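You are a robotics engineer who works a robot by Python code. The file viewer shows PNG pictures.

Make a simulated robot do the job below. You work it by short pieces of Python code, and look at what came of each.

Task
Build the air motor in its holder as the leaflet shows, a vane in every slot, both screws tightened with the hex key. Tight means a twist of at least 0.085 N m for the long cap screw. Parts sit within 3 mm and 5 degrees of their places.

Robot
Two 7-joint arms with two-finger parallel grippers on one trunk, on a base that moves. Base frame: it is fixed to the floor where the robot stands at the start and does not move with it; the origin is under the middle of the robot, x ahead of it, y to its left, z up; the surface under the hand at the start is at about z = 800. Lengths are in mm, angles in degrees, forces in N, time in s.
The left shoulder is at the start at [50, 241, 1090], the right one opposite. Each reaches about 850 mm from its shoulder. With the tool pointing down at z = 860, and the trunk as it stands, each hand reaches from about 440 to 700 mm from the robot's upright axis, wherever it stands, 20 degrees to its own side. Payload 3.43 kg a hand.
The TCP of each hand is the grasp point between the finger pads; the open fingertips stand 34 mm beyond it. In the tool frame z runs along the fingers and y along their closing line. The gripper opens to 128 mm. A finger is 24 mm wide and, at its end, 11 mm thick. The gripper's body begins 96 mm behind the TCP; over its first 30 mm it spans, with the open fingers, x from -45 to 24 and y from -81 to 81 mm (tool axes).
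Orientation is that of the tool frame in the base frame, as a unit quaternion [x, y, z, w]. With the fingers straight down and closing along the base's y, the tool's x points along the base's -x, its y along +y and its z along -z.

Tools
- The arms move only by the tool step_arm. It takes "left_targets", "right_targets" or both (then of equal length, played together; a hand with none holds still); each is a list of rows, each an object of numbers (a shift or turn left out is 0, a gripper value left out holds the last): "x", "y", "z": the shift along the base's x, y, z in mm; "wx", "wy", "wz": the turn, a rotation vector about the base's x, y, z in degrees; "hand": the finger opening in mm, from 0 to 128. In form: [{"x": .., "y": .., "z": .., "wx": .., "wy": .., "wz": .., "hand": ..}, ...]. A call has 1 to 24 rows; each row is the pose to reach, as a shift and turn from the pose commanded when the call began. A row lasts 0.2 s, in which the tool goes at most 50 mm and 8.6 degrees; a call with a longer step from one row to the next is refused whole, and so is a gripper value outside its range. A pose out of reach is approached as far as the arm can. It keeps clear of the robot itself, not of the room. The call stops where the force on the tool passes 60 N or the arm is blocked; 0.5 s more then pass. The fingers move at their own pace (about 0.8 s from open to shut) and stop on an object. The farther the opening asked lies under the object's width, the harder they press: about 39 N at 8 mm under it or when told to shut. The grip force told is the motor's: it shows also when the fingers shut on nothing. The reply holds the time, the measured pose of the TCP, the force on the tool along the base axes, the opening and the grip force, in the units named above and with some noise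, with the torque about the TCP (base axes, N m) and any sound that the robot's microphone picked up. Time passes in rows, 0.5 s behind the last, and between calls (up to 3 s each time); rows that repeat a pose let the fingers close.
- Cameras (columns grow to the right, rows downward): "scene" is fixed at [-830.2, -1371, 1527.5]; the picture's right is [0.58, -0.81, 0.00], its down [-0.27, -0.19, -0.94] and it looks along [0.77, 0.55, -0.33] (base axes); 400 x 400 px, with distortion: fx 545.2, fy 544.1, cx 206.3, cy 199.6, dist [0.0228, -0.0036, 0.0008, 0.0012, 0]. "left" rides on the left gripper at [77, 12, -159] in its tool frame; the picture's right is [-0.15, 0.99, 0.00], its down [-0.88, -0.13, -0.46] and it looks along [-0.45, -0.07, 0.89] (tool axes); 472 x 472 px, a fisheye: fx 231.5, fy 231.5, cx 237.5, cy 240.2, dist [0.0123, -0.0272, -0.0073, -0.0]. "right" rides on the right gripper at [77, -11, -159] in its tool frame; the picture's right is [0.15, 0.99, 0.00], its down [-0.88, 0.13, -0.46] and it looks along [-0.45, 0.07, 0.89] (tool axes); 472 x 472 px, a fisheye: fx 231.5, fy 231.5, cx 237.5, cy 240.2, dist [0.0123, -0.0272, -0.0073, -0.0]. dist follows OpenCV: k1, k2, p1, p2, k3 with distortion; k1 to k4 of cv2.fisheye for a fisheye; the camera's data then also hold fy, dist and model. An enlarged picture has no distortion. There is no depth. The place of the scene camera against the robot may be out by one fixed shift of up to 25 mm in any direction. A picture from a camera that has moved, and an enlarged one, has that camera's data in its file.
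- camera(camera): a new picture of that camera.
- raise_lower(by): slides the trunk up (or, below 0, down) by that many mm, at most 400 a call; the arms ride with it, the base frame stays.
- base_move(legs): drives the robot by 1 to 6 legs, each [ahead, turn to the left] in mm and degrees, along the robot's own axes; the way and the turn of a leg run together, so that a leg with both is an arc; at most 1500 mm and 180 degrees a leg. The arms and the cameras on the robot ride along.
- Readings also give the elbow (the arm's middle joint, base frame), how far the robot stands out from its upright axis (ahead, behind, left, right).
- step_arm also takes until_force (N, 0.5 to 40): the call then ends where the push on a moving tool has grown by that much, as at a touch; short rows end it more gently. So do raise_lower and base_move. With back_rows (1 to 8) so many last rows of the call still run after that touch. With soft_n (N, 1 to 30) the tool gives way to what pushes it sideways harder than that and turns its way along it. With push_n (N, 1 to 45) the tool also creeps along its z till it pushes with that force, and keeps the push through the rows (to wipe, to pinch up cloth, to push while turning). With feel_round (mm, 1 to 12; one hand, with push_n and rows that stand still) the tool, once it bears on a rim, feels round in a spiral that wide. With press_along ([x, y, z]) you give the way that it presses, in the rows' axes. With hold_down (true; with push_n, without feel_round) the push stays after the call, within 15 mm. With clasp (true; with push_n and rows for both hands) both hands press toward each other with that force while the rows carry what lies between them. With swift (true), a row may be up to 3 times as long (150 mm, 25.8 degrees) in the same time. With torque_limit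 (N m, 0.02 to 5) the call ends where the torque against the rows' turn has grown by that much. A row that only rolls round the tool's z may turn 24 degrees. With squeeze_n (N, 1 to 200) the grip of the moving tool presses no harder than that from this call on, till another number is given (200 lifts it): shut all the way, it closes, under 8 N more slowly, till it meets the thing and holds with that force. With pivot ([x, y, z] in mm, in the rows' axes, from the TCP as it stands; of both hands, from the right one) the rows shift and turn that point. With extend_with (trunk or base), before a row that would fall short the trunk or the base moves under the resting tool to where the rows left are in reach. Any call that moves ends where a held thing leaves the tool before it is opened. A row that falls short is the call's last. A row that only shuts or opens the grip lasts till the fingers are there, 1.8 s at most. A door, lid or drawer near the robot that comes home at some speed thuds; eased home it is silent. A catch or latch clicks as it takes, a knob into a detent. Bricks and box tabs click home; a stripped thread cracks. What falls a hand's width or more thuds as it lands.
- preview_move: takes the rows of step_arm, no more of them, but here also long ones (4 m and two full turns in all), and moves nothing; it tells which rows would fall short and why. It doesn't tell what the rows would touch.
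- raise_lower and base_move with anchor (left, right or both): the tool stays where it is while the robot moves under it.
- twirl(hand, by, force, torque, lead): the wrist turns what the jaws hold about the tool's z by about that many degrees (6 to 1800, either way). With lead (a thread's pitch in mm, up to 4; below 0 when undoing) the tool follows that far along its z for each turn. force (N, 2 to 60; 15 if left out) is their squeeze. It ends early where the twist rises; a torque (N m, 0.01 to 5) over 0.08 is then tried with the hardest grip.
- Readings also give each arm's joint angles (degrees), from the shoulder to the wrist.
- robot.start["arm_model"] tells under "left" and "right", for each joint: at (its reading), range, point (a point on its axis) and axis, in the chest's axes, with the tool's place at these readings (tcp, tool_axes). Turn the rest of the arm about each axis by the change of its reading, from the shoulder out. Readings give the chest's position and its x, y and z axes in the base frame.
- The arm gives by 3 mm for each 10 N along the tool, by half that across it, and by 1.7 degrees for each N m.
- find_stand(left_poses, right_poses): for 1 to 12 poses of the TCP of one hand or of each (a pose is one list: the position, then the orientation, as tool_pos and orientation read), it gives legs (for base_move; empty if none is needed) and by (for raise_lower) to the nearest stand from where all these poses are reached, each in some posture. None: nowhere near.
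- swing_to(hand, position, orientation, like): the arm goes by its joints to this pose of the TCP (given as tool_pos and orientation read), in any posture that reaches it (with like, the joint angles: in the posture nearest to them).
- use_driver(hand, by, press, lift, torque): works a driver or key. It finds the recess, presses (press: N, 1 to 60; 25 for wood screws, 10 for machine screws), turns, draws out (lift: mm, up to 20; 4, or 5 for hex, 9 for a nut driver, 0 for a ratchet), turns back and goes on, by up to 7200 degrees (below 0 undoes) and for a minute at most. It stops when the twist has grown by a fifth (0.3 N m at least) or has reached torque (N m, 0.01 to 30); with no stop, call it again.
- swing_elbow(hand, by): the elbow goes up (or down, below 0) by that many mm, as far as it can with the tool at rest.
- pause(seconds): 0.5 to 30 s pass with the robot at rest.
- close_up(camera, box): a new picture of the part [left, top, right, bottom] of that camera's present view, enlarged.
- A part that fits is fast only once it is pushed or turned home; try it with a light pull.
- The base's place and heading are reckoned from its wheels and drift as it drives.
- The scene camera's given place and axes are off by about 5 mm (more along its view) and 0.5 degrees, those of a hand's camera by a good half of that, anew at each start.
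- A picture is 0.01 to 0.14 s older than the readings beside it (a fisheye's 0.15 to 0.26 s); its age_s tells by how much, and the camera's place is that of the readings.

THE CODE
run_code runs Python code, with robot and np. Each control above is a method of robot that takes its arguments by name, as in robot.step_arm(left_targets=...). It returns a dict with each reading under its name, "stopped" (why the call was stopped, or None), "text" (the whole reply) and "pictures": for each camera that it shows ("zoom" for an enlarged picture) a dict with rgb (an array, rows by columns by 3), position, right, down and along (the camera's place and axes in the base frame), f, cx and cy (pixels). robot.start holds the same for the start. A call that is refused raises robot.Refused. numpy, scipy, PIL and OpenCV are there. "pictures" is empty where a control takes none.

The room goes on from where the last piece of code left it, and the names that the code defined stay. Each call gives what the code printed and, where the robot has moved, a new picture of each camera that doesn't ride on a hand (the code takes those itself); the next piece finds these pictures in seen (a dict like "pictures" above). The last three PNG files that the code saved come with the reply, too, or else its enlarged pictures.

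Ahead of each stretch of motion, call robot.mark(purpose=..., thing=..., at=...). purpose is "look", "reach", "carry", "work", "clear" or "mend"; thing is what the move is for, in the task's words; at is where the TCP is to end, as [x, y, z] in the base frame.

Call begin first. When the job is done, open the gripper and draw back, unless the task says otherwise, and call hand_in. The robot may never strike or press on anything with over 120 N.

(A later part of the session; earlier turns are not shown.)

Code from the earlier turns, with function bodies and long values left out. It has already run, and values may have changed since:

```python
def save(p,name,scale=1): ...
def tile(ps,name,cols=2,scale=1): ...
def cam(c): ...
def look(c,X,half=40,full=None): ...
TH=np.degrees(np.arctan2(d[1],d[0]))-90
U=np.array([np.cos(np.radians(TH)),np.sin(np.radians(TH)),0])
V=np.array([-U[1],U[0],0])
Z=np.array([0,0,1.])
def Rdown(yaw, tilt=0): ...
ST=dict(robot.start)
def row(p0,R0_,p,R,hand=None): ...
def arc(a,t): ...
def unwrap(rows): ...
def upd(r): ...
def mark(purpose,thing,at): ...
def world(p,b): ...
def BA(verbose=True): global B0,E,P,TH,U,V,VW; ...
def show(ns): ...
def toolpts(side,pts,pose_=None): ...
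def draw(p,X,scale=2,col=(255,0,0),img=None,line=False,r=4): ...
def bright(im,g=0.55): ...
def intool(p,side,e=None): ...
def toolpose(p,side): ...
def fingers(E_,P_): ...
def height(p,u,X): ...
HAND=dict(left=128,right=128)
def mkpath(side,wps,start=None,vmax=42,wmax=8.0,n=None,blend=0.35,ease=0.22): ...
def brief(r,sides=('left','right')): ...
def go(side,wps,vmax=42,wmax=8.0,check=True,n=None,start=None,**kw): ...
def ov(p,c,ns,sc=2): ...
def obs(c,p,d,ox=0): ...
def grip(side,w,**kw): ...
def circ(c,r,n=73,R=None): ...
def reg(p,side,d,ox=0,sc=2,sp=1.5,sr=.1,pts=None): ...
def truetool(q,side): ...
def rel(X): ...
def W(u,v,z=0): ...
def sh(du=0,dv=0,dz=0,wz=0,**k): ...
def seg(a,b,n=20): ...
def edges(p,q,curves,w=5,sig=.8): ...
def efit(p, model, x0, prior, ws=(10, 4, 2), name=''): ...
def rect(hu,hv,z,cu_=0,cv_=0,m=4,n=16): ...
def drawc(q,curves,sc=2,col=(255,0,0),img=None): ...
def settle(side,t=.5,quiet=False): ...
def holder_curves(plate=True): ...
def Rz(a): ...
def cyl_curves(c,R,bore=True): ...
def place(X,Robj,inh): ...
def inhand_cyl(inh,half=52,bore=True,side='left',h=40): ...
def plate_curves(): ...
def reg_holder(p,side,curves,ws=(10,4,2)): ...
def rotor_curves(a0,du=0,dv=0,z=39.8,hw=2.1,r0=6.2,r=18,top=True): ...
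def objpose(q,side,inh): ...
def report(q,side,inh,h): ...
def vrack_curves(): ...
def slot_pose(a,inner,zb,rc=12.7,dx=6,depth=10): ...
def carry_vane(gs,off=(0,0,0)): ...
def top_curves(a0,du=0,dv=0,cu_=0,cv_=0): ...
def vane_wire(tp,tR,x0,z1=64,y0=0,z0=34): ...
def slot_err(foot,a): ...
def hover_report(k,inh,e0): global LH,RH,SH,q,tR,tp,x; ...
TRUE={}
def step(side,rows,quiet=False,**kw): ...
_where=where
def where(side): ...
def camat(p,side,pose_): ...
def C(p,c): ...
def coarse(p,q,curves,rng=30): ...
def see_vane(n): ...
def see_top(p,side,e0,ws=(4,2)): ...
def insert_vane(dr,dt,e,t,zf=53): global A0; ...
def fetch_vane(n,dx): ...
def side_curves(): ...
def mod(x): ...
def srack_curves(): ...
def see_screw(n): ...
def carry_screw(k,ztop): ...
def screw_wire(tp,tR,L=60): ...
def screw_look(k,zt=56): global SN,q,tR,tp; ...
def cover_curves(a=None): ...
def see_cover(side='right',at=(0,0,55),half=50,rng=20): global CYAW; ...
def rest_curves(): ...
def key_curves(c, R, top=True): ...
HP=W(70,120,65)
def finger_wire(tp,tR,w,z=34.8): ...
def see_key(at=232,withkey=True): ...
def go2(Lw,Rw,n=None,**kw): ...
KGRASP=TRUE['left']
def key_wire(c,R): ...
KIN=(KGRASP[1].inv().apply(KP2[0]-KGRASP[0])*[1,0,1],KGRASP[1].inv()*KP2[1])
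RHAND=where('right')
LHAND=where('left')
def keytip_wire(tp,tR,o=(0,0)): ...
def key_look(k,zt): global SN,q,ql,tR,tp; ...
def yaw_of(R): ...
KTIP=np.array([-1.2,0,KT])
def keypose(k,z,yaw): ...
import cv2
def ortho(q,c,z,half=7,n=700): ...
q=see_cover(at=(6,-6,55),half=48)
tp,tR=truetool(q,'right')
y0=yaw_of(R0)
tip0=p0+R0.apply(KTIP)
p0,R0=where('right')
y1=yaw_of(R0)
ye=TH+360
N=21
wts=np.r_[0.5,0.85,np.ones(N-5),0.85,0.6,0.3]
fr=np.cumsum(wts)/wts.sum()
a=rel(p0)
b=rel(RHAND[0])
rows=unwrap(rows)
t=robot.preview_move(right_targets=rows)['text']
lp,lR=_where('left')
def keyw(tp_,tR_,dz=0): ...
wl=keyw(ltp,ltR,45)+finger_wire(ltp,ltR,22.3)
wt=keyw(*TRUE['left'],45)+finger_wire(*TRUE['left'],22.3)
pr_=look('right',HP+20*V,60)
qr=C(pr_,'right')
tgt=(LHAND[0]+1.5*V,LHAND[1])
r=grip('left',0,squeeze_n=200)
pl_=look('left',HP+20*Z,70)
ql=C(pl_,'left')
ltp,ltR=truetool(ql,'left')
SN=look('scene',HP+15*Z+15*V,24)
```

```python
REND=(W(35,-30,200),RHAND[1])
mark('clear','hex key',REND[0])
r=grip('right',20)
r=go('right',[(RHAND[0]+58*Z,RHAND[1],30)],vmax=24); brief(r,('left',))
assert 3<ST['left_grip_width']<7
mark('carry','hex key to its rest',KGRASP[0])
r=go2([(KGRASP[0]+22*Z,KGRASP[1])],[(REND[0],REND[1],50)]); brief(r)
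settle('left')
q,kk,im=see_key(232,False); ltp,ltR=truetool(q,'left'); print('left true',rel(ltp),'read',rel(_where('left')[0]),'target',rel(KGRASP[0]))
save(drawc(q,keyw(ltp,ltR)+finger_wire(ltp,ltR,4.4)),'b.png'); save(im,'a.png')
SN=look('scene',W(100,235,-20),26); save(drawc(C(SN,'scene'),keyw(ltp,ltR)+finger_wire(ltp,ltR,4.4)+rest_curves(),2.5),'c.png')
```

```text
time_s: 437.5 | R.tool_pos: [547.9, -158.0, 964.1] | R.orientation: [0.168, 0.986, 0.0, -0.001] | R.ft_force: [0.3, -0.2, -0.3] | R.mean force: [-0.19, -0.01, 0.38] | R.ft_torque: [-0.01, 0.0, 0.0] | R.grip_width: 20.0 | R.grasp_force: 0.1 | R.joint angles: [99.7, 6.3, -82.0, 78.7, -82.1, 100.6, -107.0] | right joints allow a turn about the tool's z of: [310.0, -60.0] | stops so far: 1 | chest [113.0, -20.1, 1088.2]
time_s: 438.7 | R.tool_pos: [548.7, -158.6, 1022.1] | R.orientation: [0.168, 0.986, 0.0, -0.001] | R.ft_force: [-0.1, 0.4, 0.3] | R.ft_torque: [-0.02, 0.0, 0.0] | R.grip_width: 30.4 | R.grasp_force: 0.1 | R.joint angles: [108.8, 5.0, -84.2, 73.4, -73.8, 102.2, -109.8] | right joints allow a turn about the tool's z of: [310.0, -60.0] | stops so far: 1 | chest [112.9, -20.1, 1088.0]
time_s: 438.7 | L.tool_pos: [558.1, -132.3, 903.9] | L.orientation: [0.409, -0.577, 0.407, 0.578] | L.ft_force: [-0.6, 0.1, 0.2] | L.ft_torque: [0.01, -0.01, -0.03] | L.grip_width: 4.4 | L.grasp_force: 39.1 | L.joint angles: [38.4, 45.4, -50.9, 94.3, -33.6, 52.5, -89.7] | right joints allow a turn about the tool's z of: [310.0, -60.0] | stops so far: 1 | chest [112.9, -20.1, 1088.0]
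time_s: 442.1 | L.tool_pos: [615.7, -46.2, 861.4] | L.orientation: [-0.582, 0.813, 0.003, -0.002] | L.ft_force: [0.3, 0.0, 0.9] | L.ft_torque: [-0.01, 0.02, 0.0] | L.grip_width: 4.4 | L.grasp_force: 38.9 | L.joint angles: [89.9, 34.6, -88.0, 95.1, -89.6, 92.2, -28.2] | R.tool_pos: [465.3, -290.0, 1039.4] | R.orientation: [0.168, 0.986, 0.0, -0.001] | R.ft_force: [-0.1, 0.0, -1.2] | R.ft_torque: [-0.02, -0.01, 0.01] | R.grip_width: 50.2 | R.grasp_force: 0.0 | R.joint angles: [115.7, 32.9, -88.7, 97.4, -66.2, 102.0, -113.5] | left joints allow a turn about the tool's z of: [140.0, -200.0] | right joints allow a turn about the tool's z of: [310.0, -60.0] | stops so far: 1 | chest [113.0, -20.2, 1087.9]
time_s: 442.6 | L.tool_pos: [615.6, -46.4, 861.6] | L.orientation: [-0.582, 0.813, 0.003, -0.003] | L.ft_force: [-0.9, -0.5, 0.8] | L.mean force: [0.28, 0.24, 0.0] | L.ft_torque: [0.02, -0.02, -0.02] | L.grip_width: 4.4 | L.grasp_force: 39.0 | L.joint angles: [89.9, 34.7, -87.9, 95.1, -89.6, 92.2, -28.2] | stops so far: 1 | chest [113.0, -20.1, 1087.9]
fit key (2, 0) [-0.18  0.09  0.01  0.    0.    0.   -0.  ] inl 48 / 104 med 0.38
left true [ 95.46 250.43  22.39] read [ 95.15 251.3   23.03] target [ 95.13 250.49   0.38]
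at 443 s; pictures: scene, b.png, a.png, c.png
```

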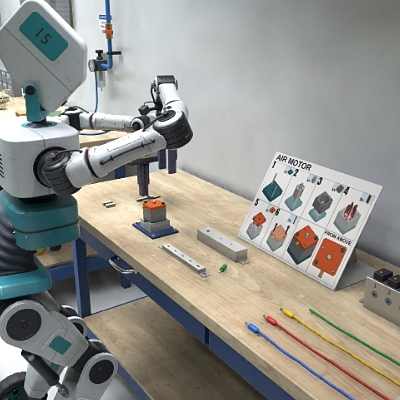

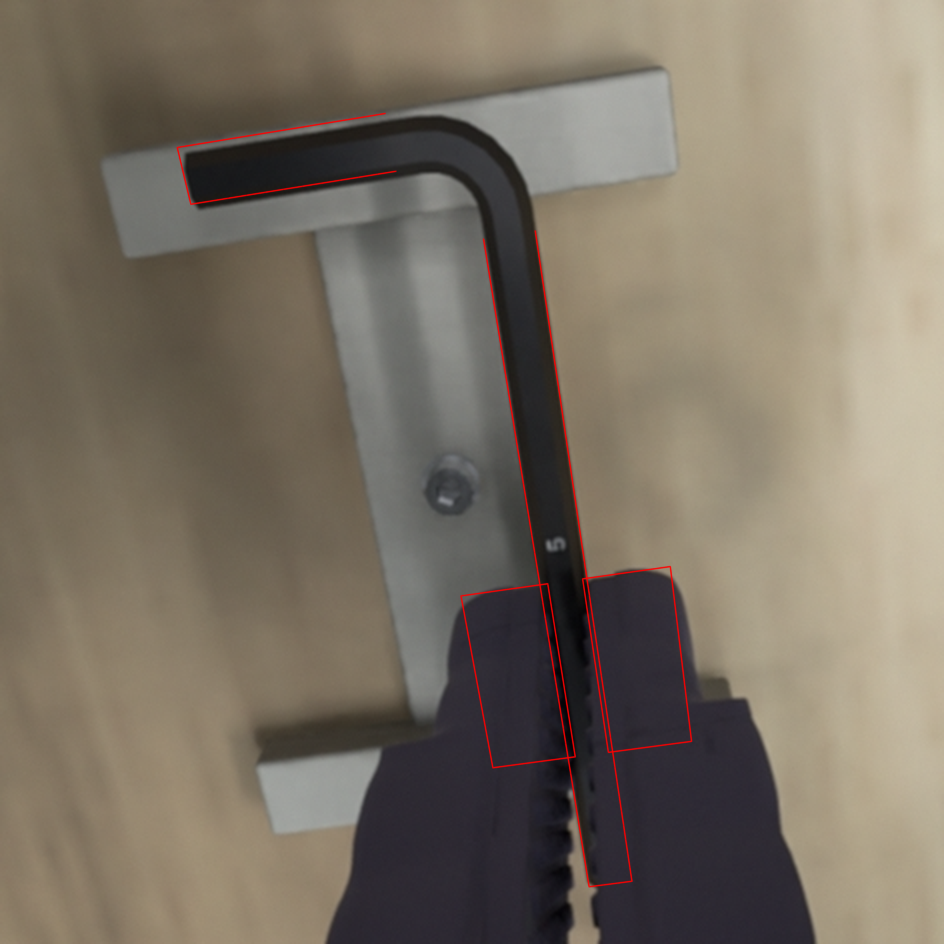

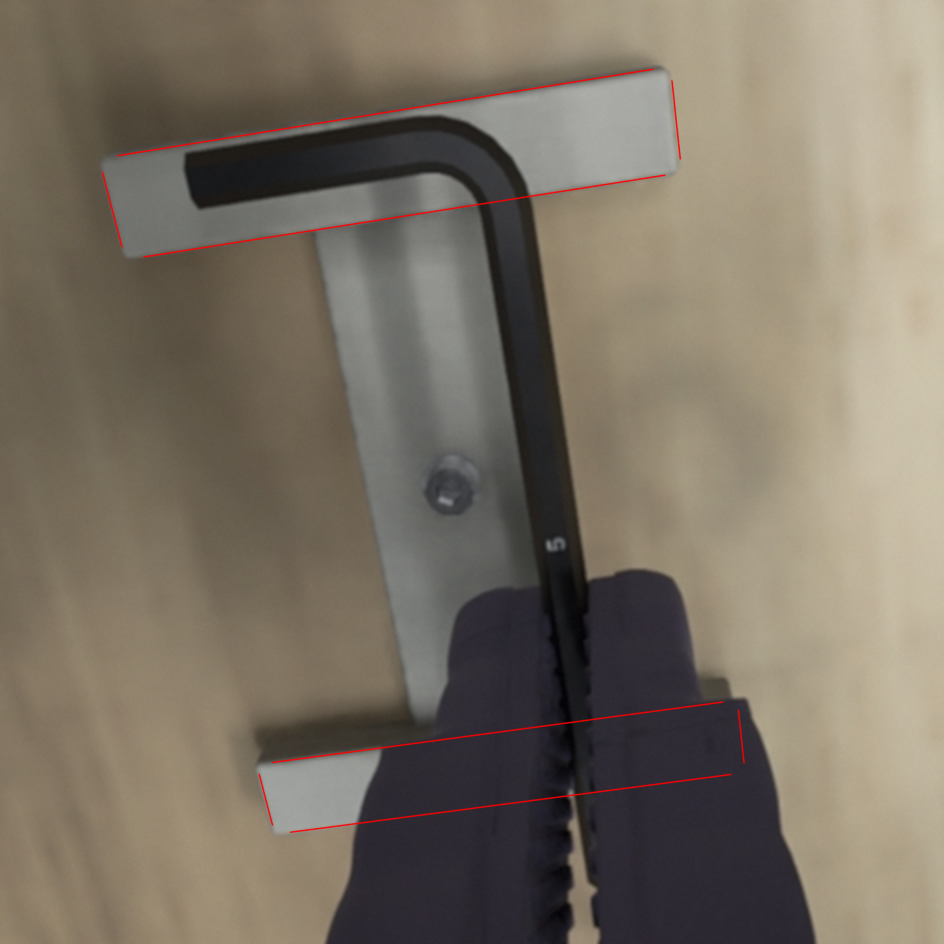

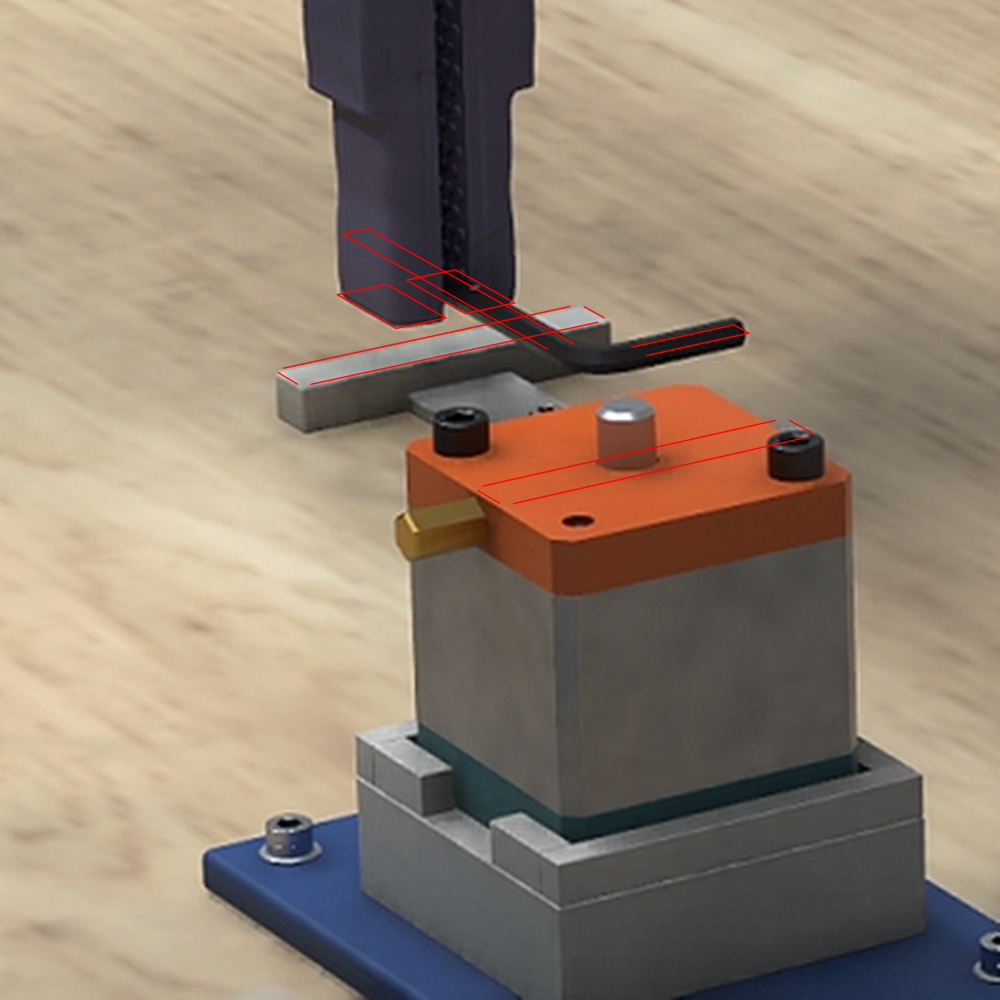

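```python
mark('carry','hex key to its rest',KGRASP[0])
zs=[-4,-9,-14,-17.5,-19.5,-20.7,-21.6,-22.4,-23.2,-24]
r=step('left',[sh(-0.3*min(1,-z/14),-0.5*min(1,-z/14),z) for z in zs],until_force=2.5)
print(r['stopped'],rel(_where('left')[0]))
q,kk,im=see_key(232,True); print(rel(kk[0]),kk[1].as_euler('xyz',degrees=True)[2]-TH); save(im,'a.png')
SN=look('scene',W(100,255,-25),16); save(drawc(C(SN,'scene'),[],2.5),'b.png')
```

```text
time_s: 445.0 | L.tool_pos: [613.1, -46.4, 840.9] | L.orientation: [-0.582, 0.813, 0.003, -0.003] | L.ft_force: [0.0, -0.3, 0.2] | L.ft_torque: [0.01, 0.02, 0.0] | L.grip_width: 4.4 | L.grasp_force: 38.9 | L.joint angles: [87.8, 34.7, -89.0, 95.4, -91.5, 90.1, -28.0] | left joints allow a turn about the tool's z of: [140.0, -200.0] | stops so far: 1 | stopped in row 10 (left hand): the force on the tool changed by as much as was asked; the commanded pose now lies on the row's line, as far along as the tool got | chest [112.9, -20.1, 1087.9]
stopped in row 10 (left hand): the force on the tool changed by as much as was asked; the commanded pose now lies on the row's line, as far along as the tool got [ 94.88 250.92   2.19]
fit key (-3, 10) [-0.02  0.05 -0.01  0.2   0.57  0.06  0.01] inl 95 / 196 med 0.12
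[ 94.61 185.3  -28.42] 0.05878517266841499
Traceback (most recent call last):
  File "code93", line 6, in <module>
    SN=look('scene',W(100,255,-25),16); save(drawc(C(SN,'scene'),[],2.5),'b.png')
                                        ~~~~^^^^^^^^^^^^^^^^^^^^^^^^^^^^^^^^^^^^^
  File "code1", line 5, in save
    im=Image.fromarray(p['rgb'] if isinstance(p,dict) else p)
AttributeError: 'NoneType' object has no attribute '__array_interface__'
at 445 s; pictures: scene, a.png
```

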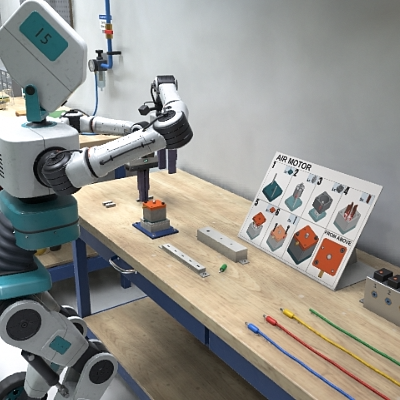

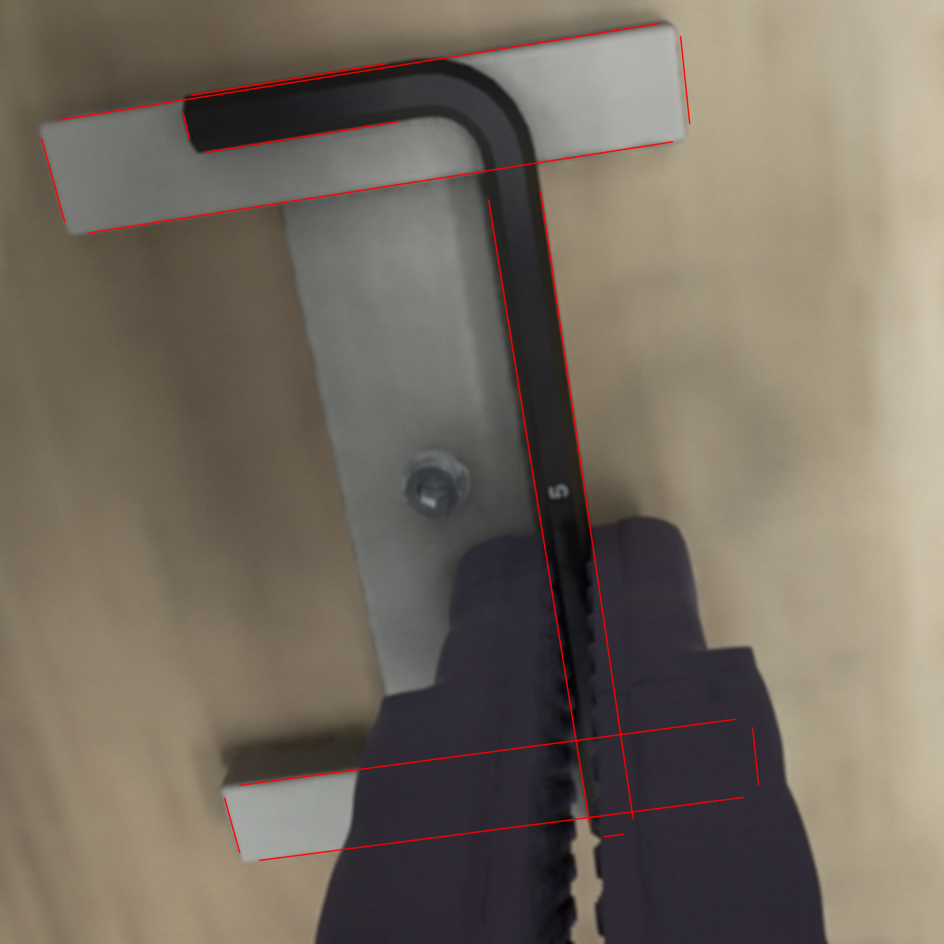

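```python
p0,R0=_where('left'); LEND=(p0+130*Z-25*U,R0)
mark('clear','hex key',LEND[0])
r=step('left',[sh(0,0,-0.7,hand=16.0)]*2); HAND['left']=16.0
assert ST['left_grip_width']>10
r=go('left',[(p0+25*Z,R0,16),(LEND[0],R0,50)],vmax=30)
settle('left')
q,kk,im=see_key(232,True); print('key',rel(kk[0]),kk[1].as_euler('xyz',degrees=True)[2]-TH)
pr_=look('right',W(0,0,45),60)
tile([im,pr_['rgb']],'a.png')
SN=look('scene',W(0,0,35),24); save(SN,'b.png')
tile([cam('left')['rgb'],cam('right')['rgb']],'c.png',2,2)
```

```text
time_s: 446.0 | L.tool_pos: [613.9, -46.7, 838.8] | L.orientation: [-0.582, 0.813, 0.003, -0.003] | L.ft_force: [0.3, 0.7, -0.7] | L.ft_torque: [0.01, -0.02, 0.01] | L.grip_width: 16.5 | L.grasp_force: 0.0 | L.joint angles: [87.7, 34.7, -89.0, 95.4, -91.6, 90.0, -28.0] | left joints allow a turn about the tool's z of: [140.0, -200.0] | stops so far: 1 | chest [113.0, -20.1, 1087.9]
time_s: 447.7 | L.tool_pos: [590.3, -38.1, 971.5] | L.orientation: [-0.582, 0.813, 0.003, -0.003] | L.ft_force: [-0.6, 0.3, 0.4] | L.ft_torque: [0.02, 0.02, -0.02] | L.grip_width: 50.5 | L.grasp_force: 0.0 | L.joint angles: [99.6, 34.9, -80.8, 97.3, -79.8, 103.6, -24.4] | left joints allow a turn about the tool's z of: [140.0, -200.0] | stops so far: 1 | chest [113.0, -20.2, 1087.9]
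time_s: 448.2 | L.tool_pos: [590.4, -38.1, 971.6] | L.orientation: [-0.582, 0.813, 0.003, -0.003] | L.ft_force: [-0.6, 0.0, 0.3] | L.mean force: [0.55, 0.09, 0.15] | L.ft_torque: [0.01, 0.03, 0.01] | L.grip_width: 50.5 | L.grasp_force: 0.0 | L.joint angles: [99.6, 34.9, -80.8, 97.2, -79.7, 103.6, -24.4] | stops so far: 1 | chest [112.9, -20.1, 1087.9]
fit key (-3, 1) [ 0.1   0.03 -0.   -0.3   0.48  0.06  0.  ] inl 166 / 196 med 0.13
key [ 94.13 185.48 -28.42] 0.05986425916736948
at 448 s; pictures: scene, a.png, b.png, c.png
```

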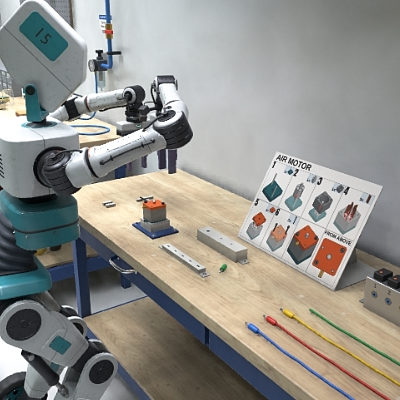

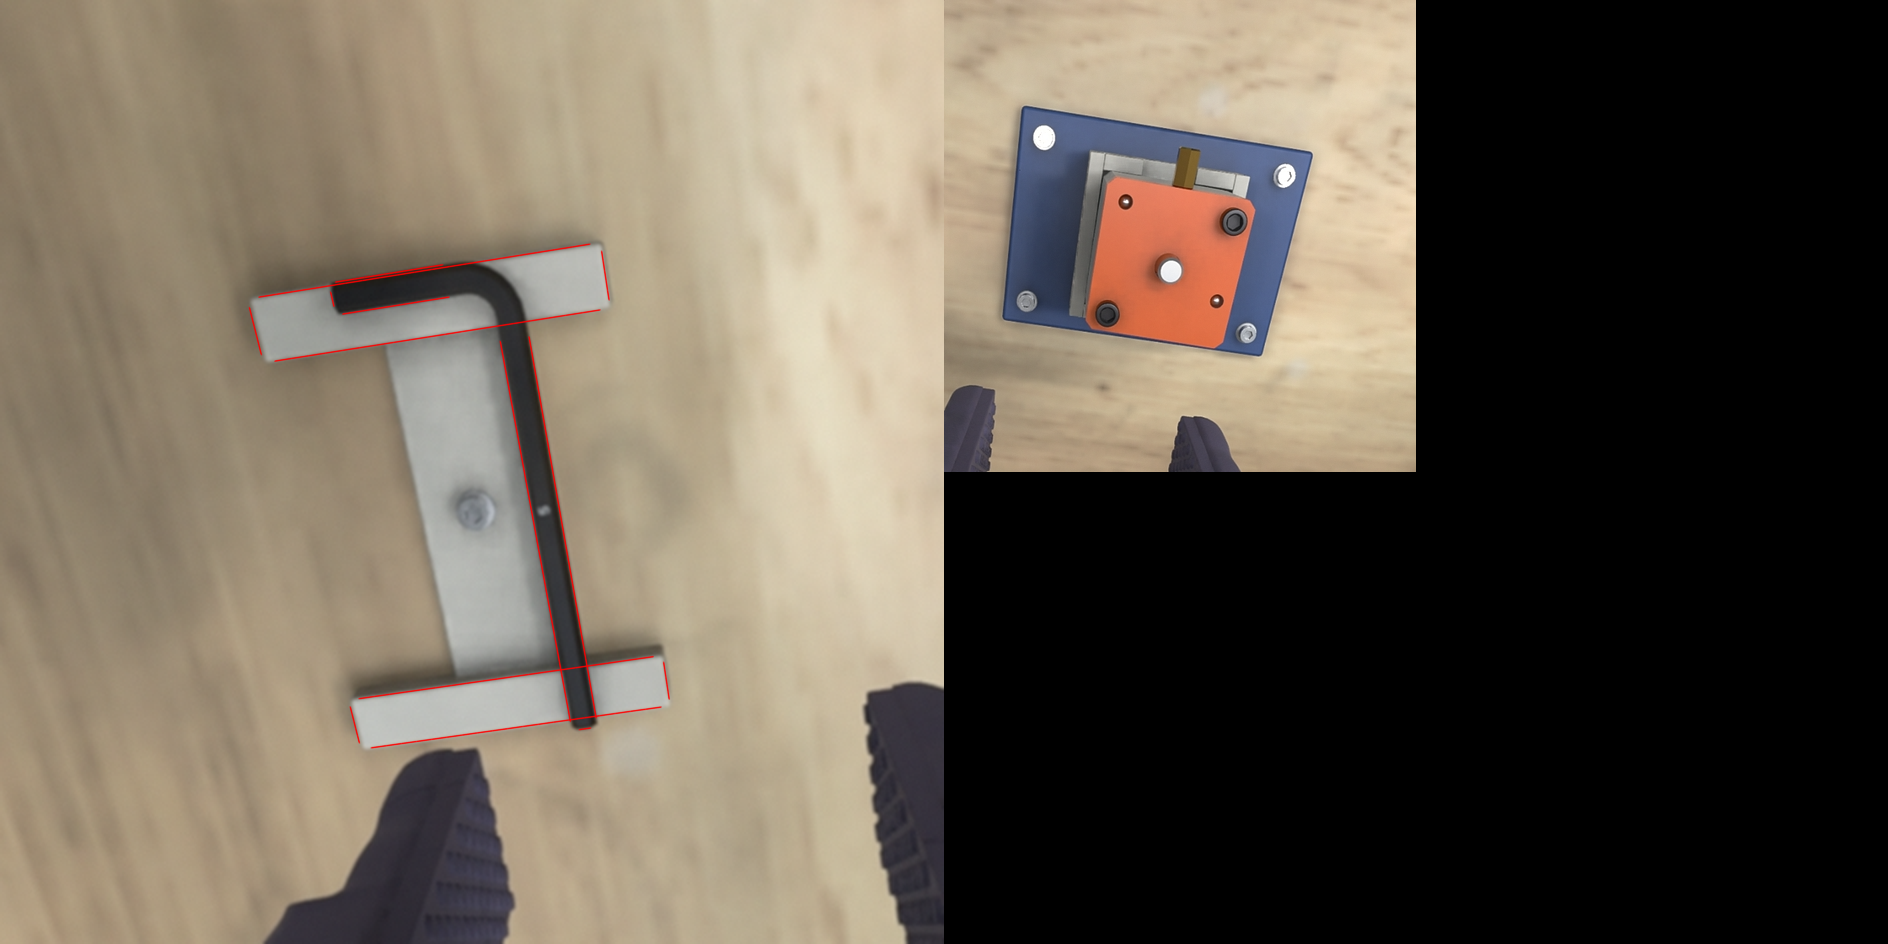

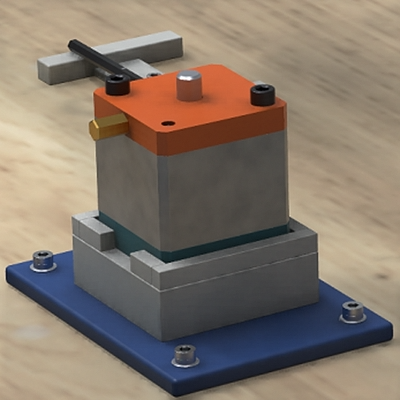

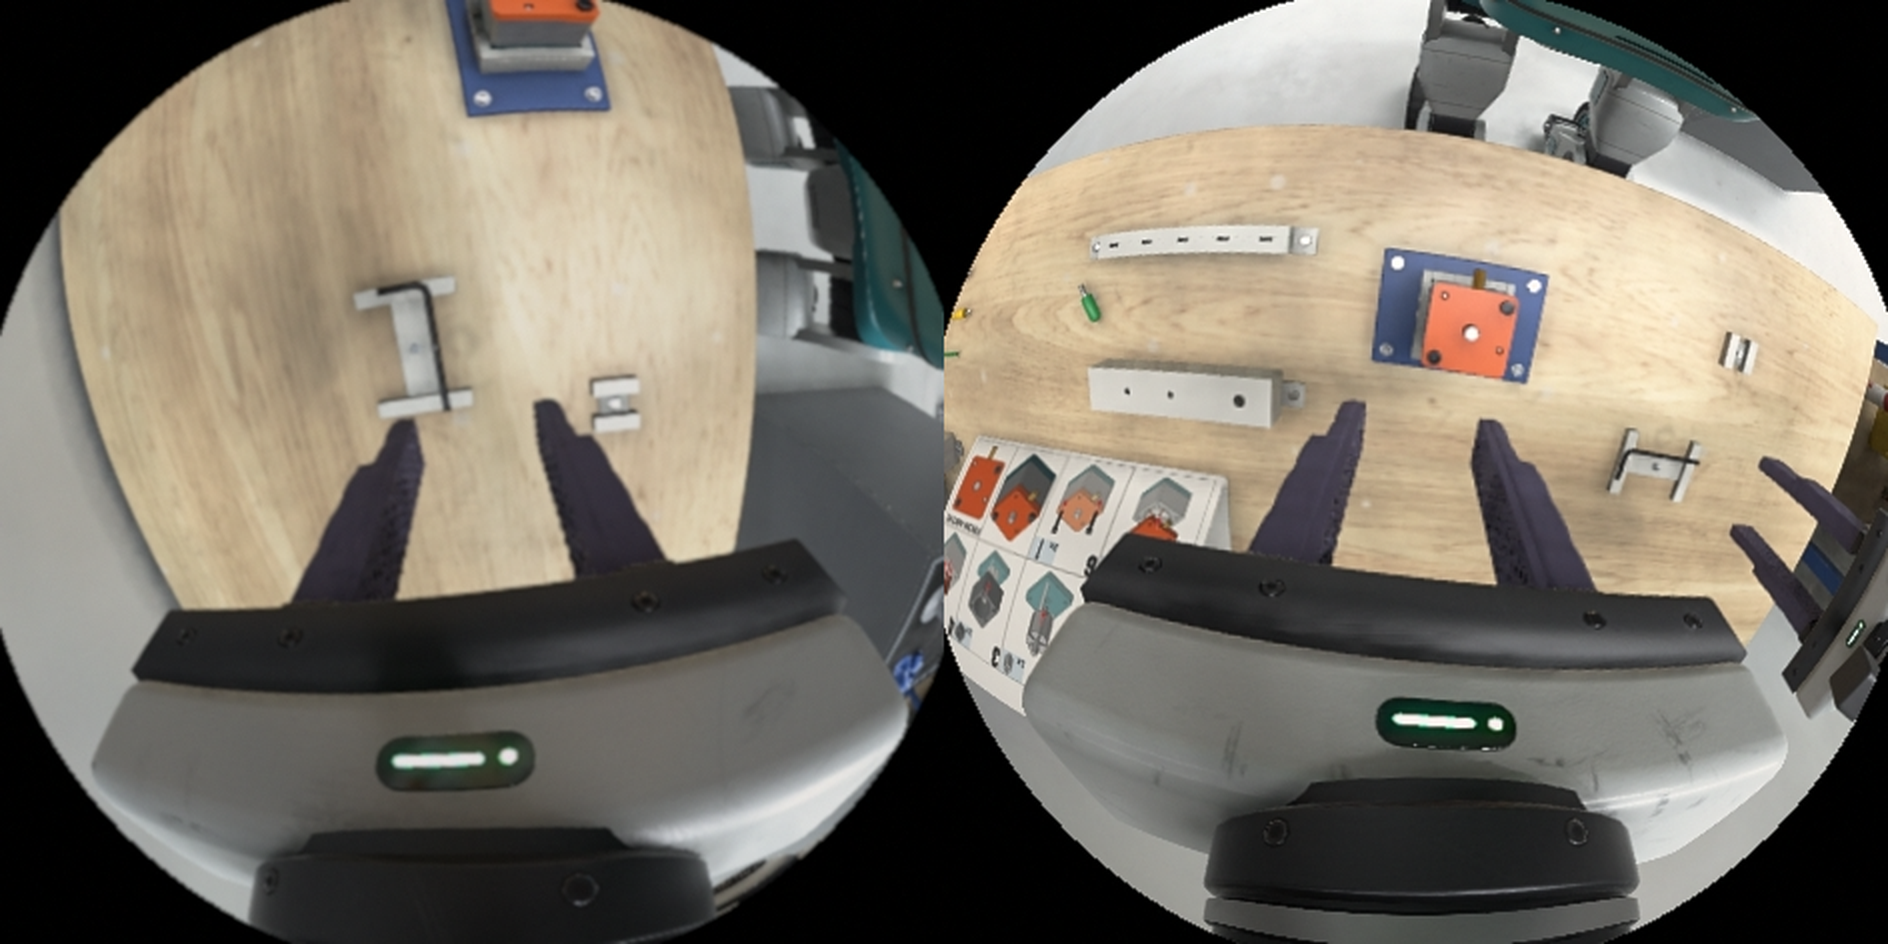

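```python
a=robot.close_up(camera='scene',box=[280,212,356,288])['pictures']['zoom']['rgb']
b=look('right',W(0,0,50),32)['rgb']
tile([cv2.resize(a,(800,800),interpolation=cv2.INTER_CUBIC),cv2.resize(np.ascontiguousarray(b[::-1,::-1]),(800,800),interpolation=cv2.INTER_CUBIC)],'a.png')
```

```text
at 448 s; pictures: a.png
```

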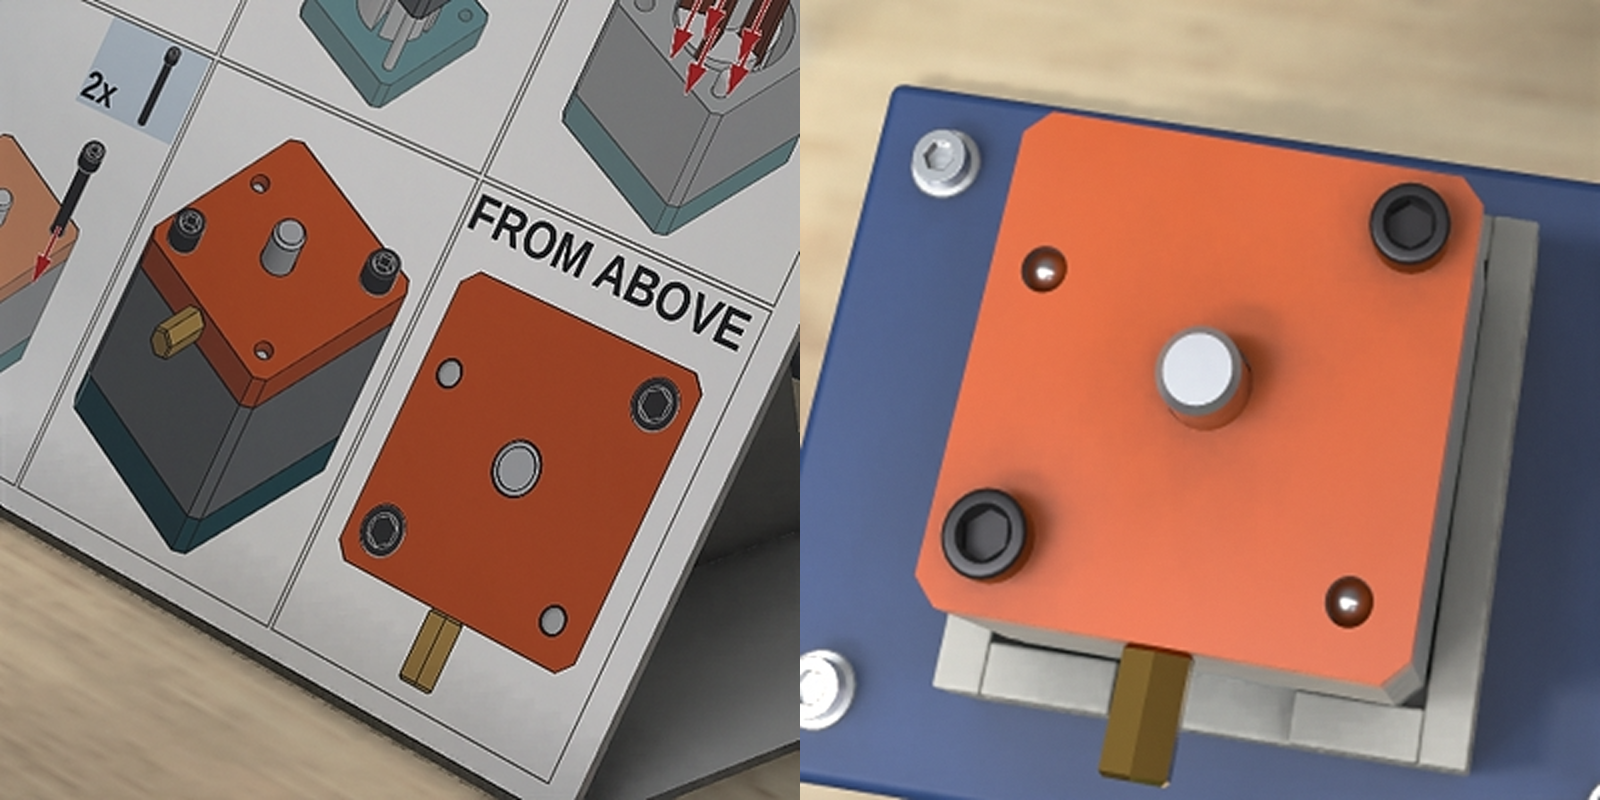

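Request:
hand_in()

```text
Handed in.
```

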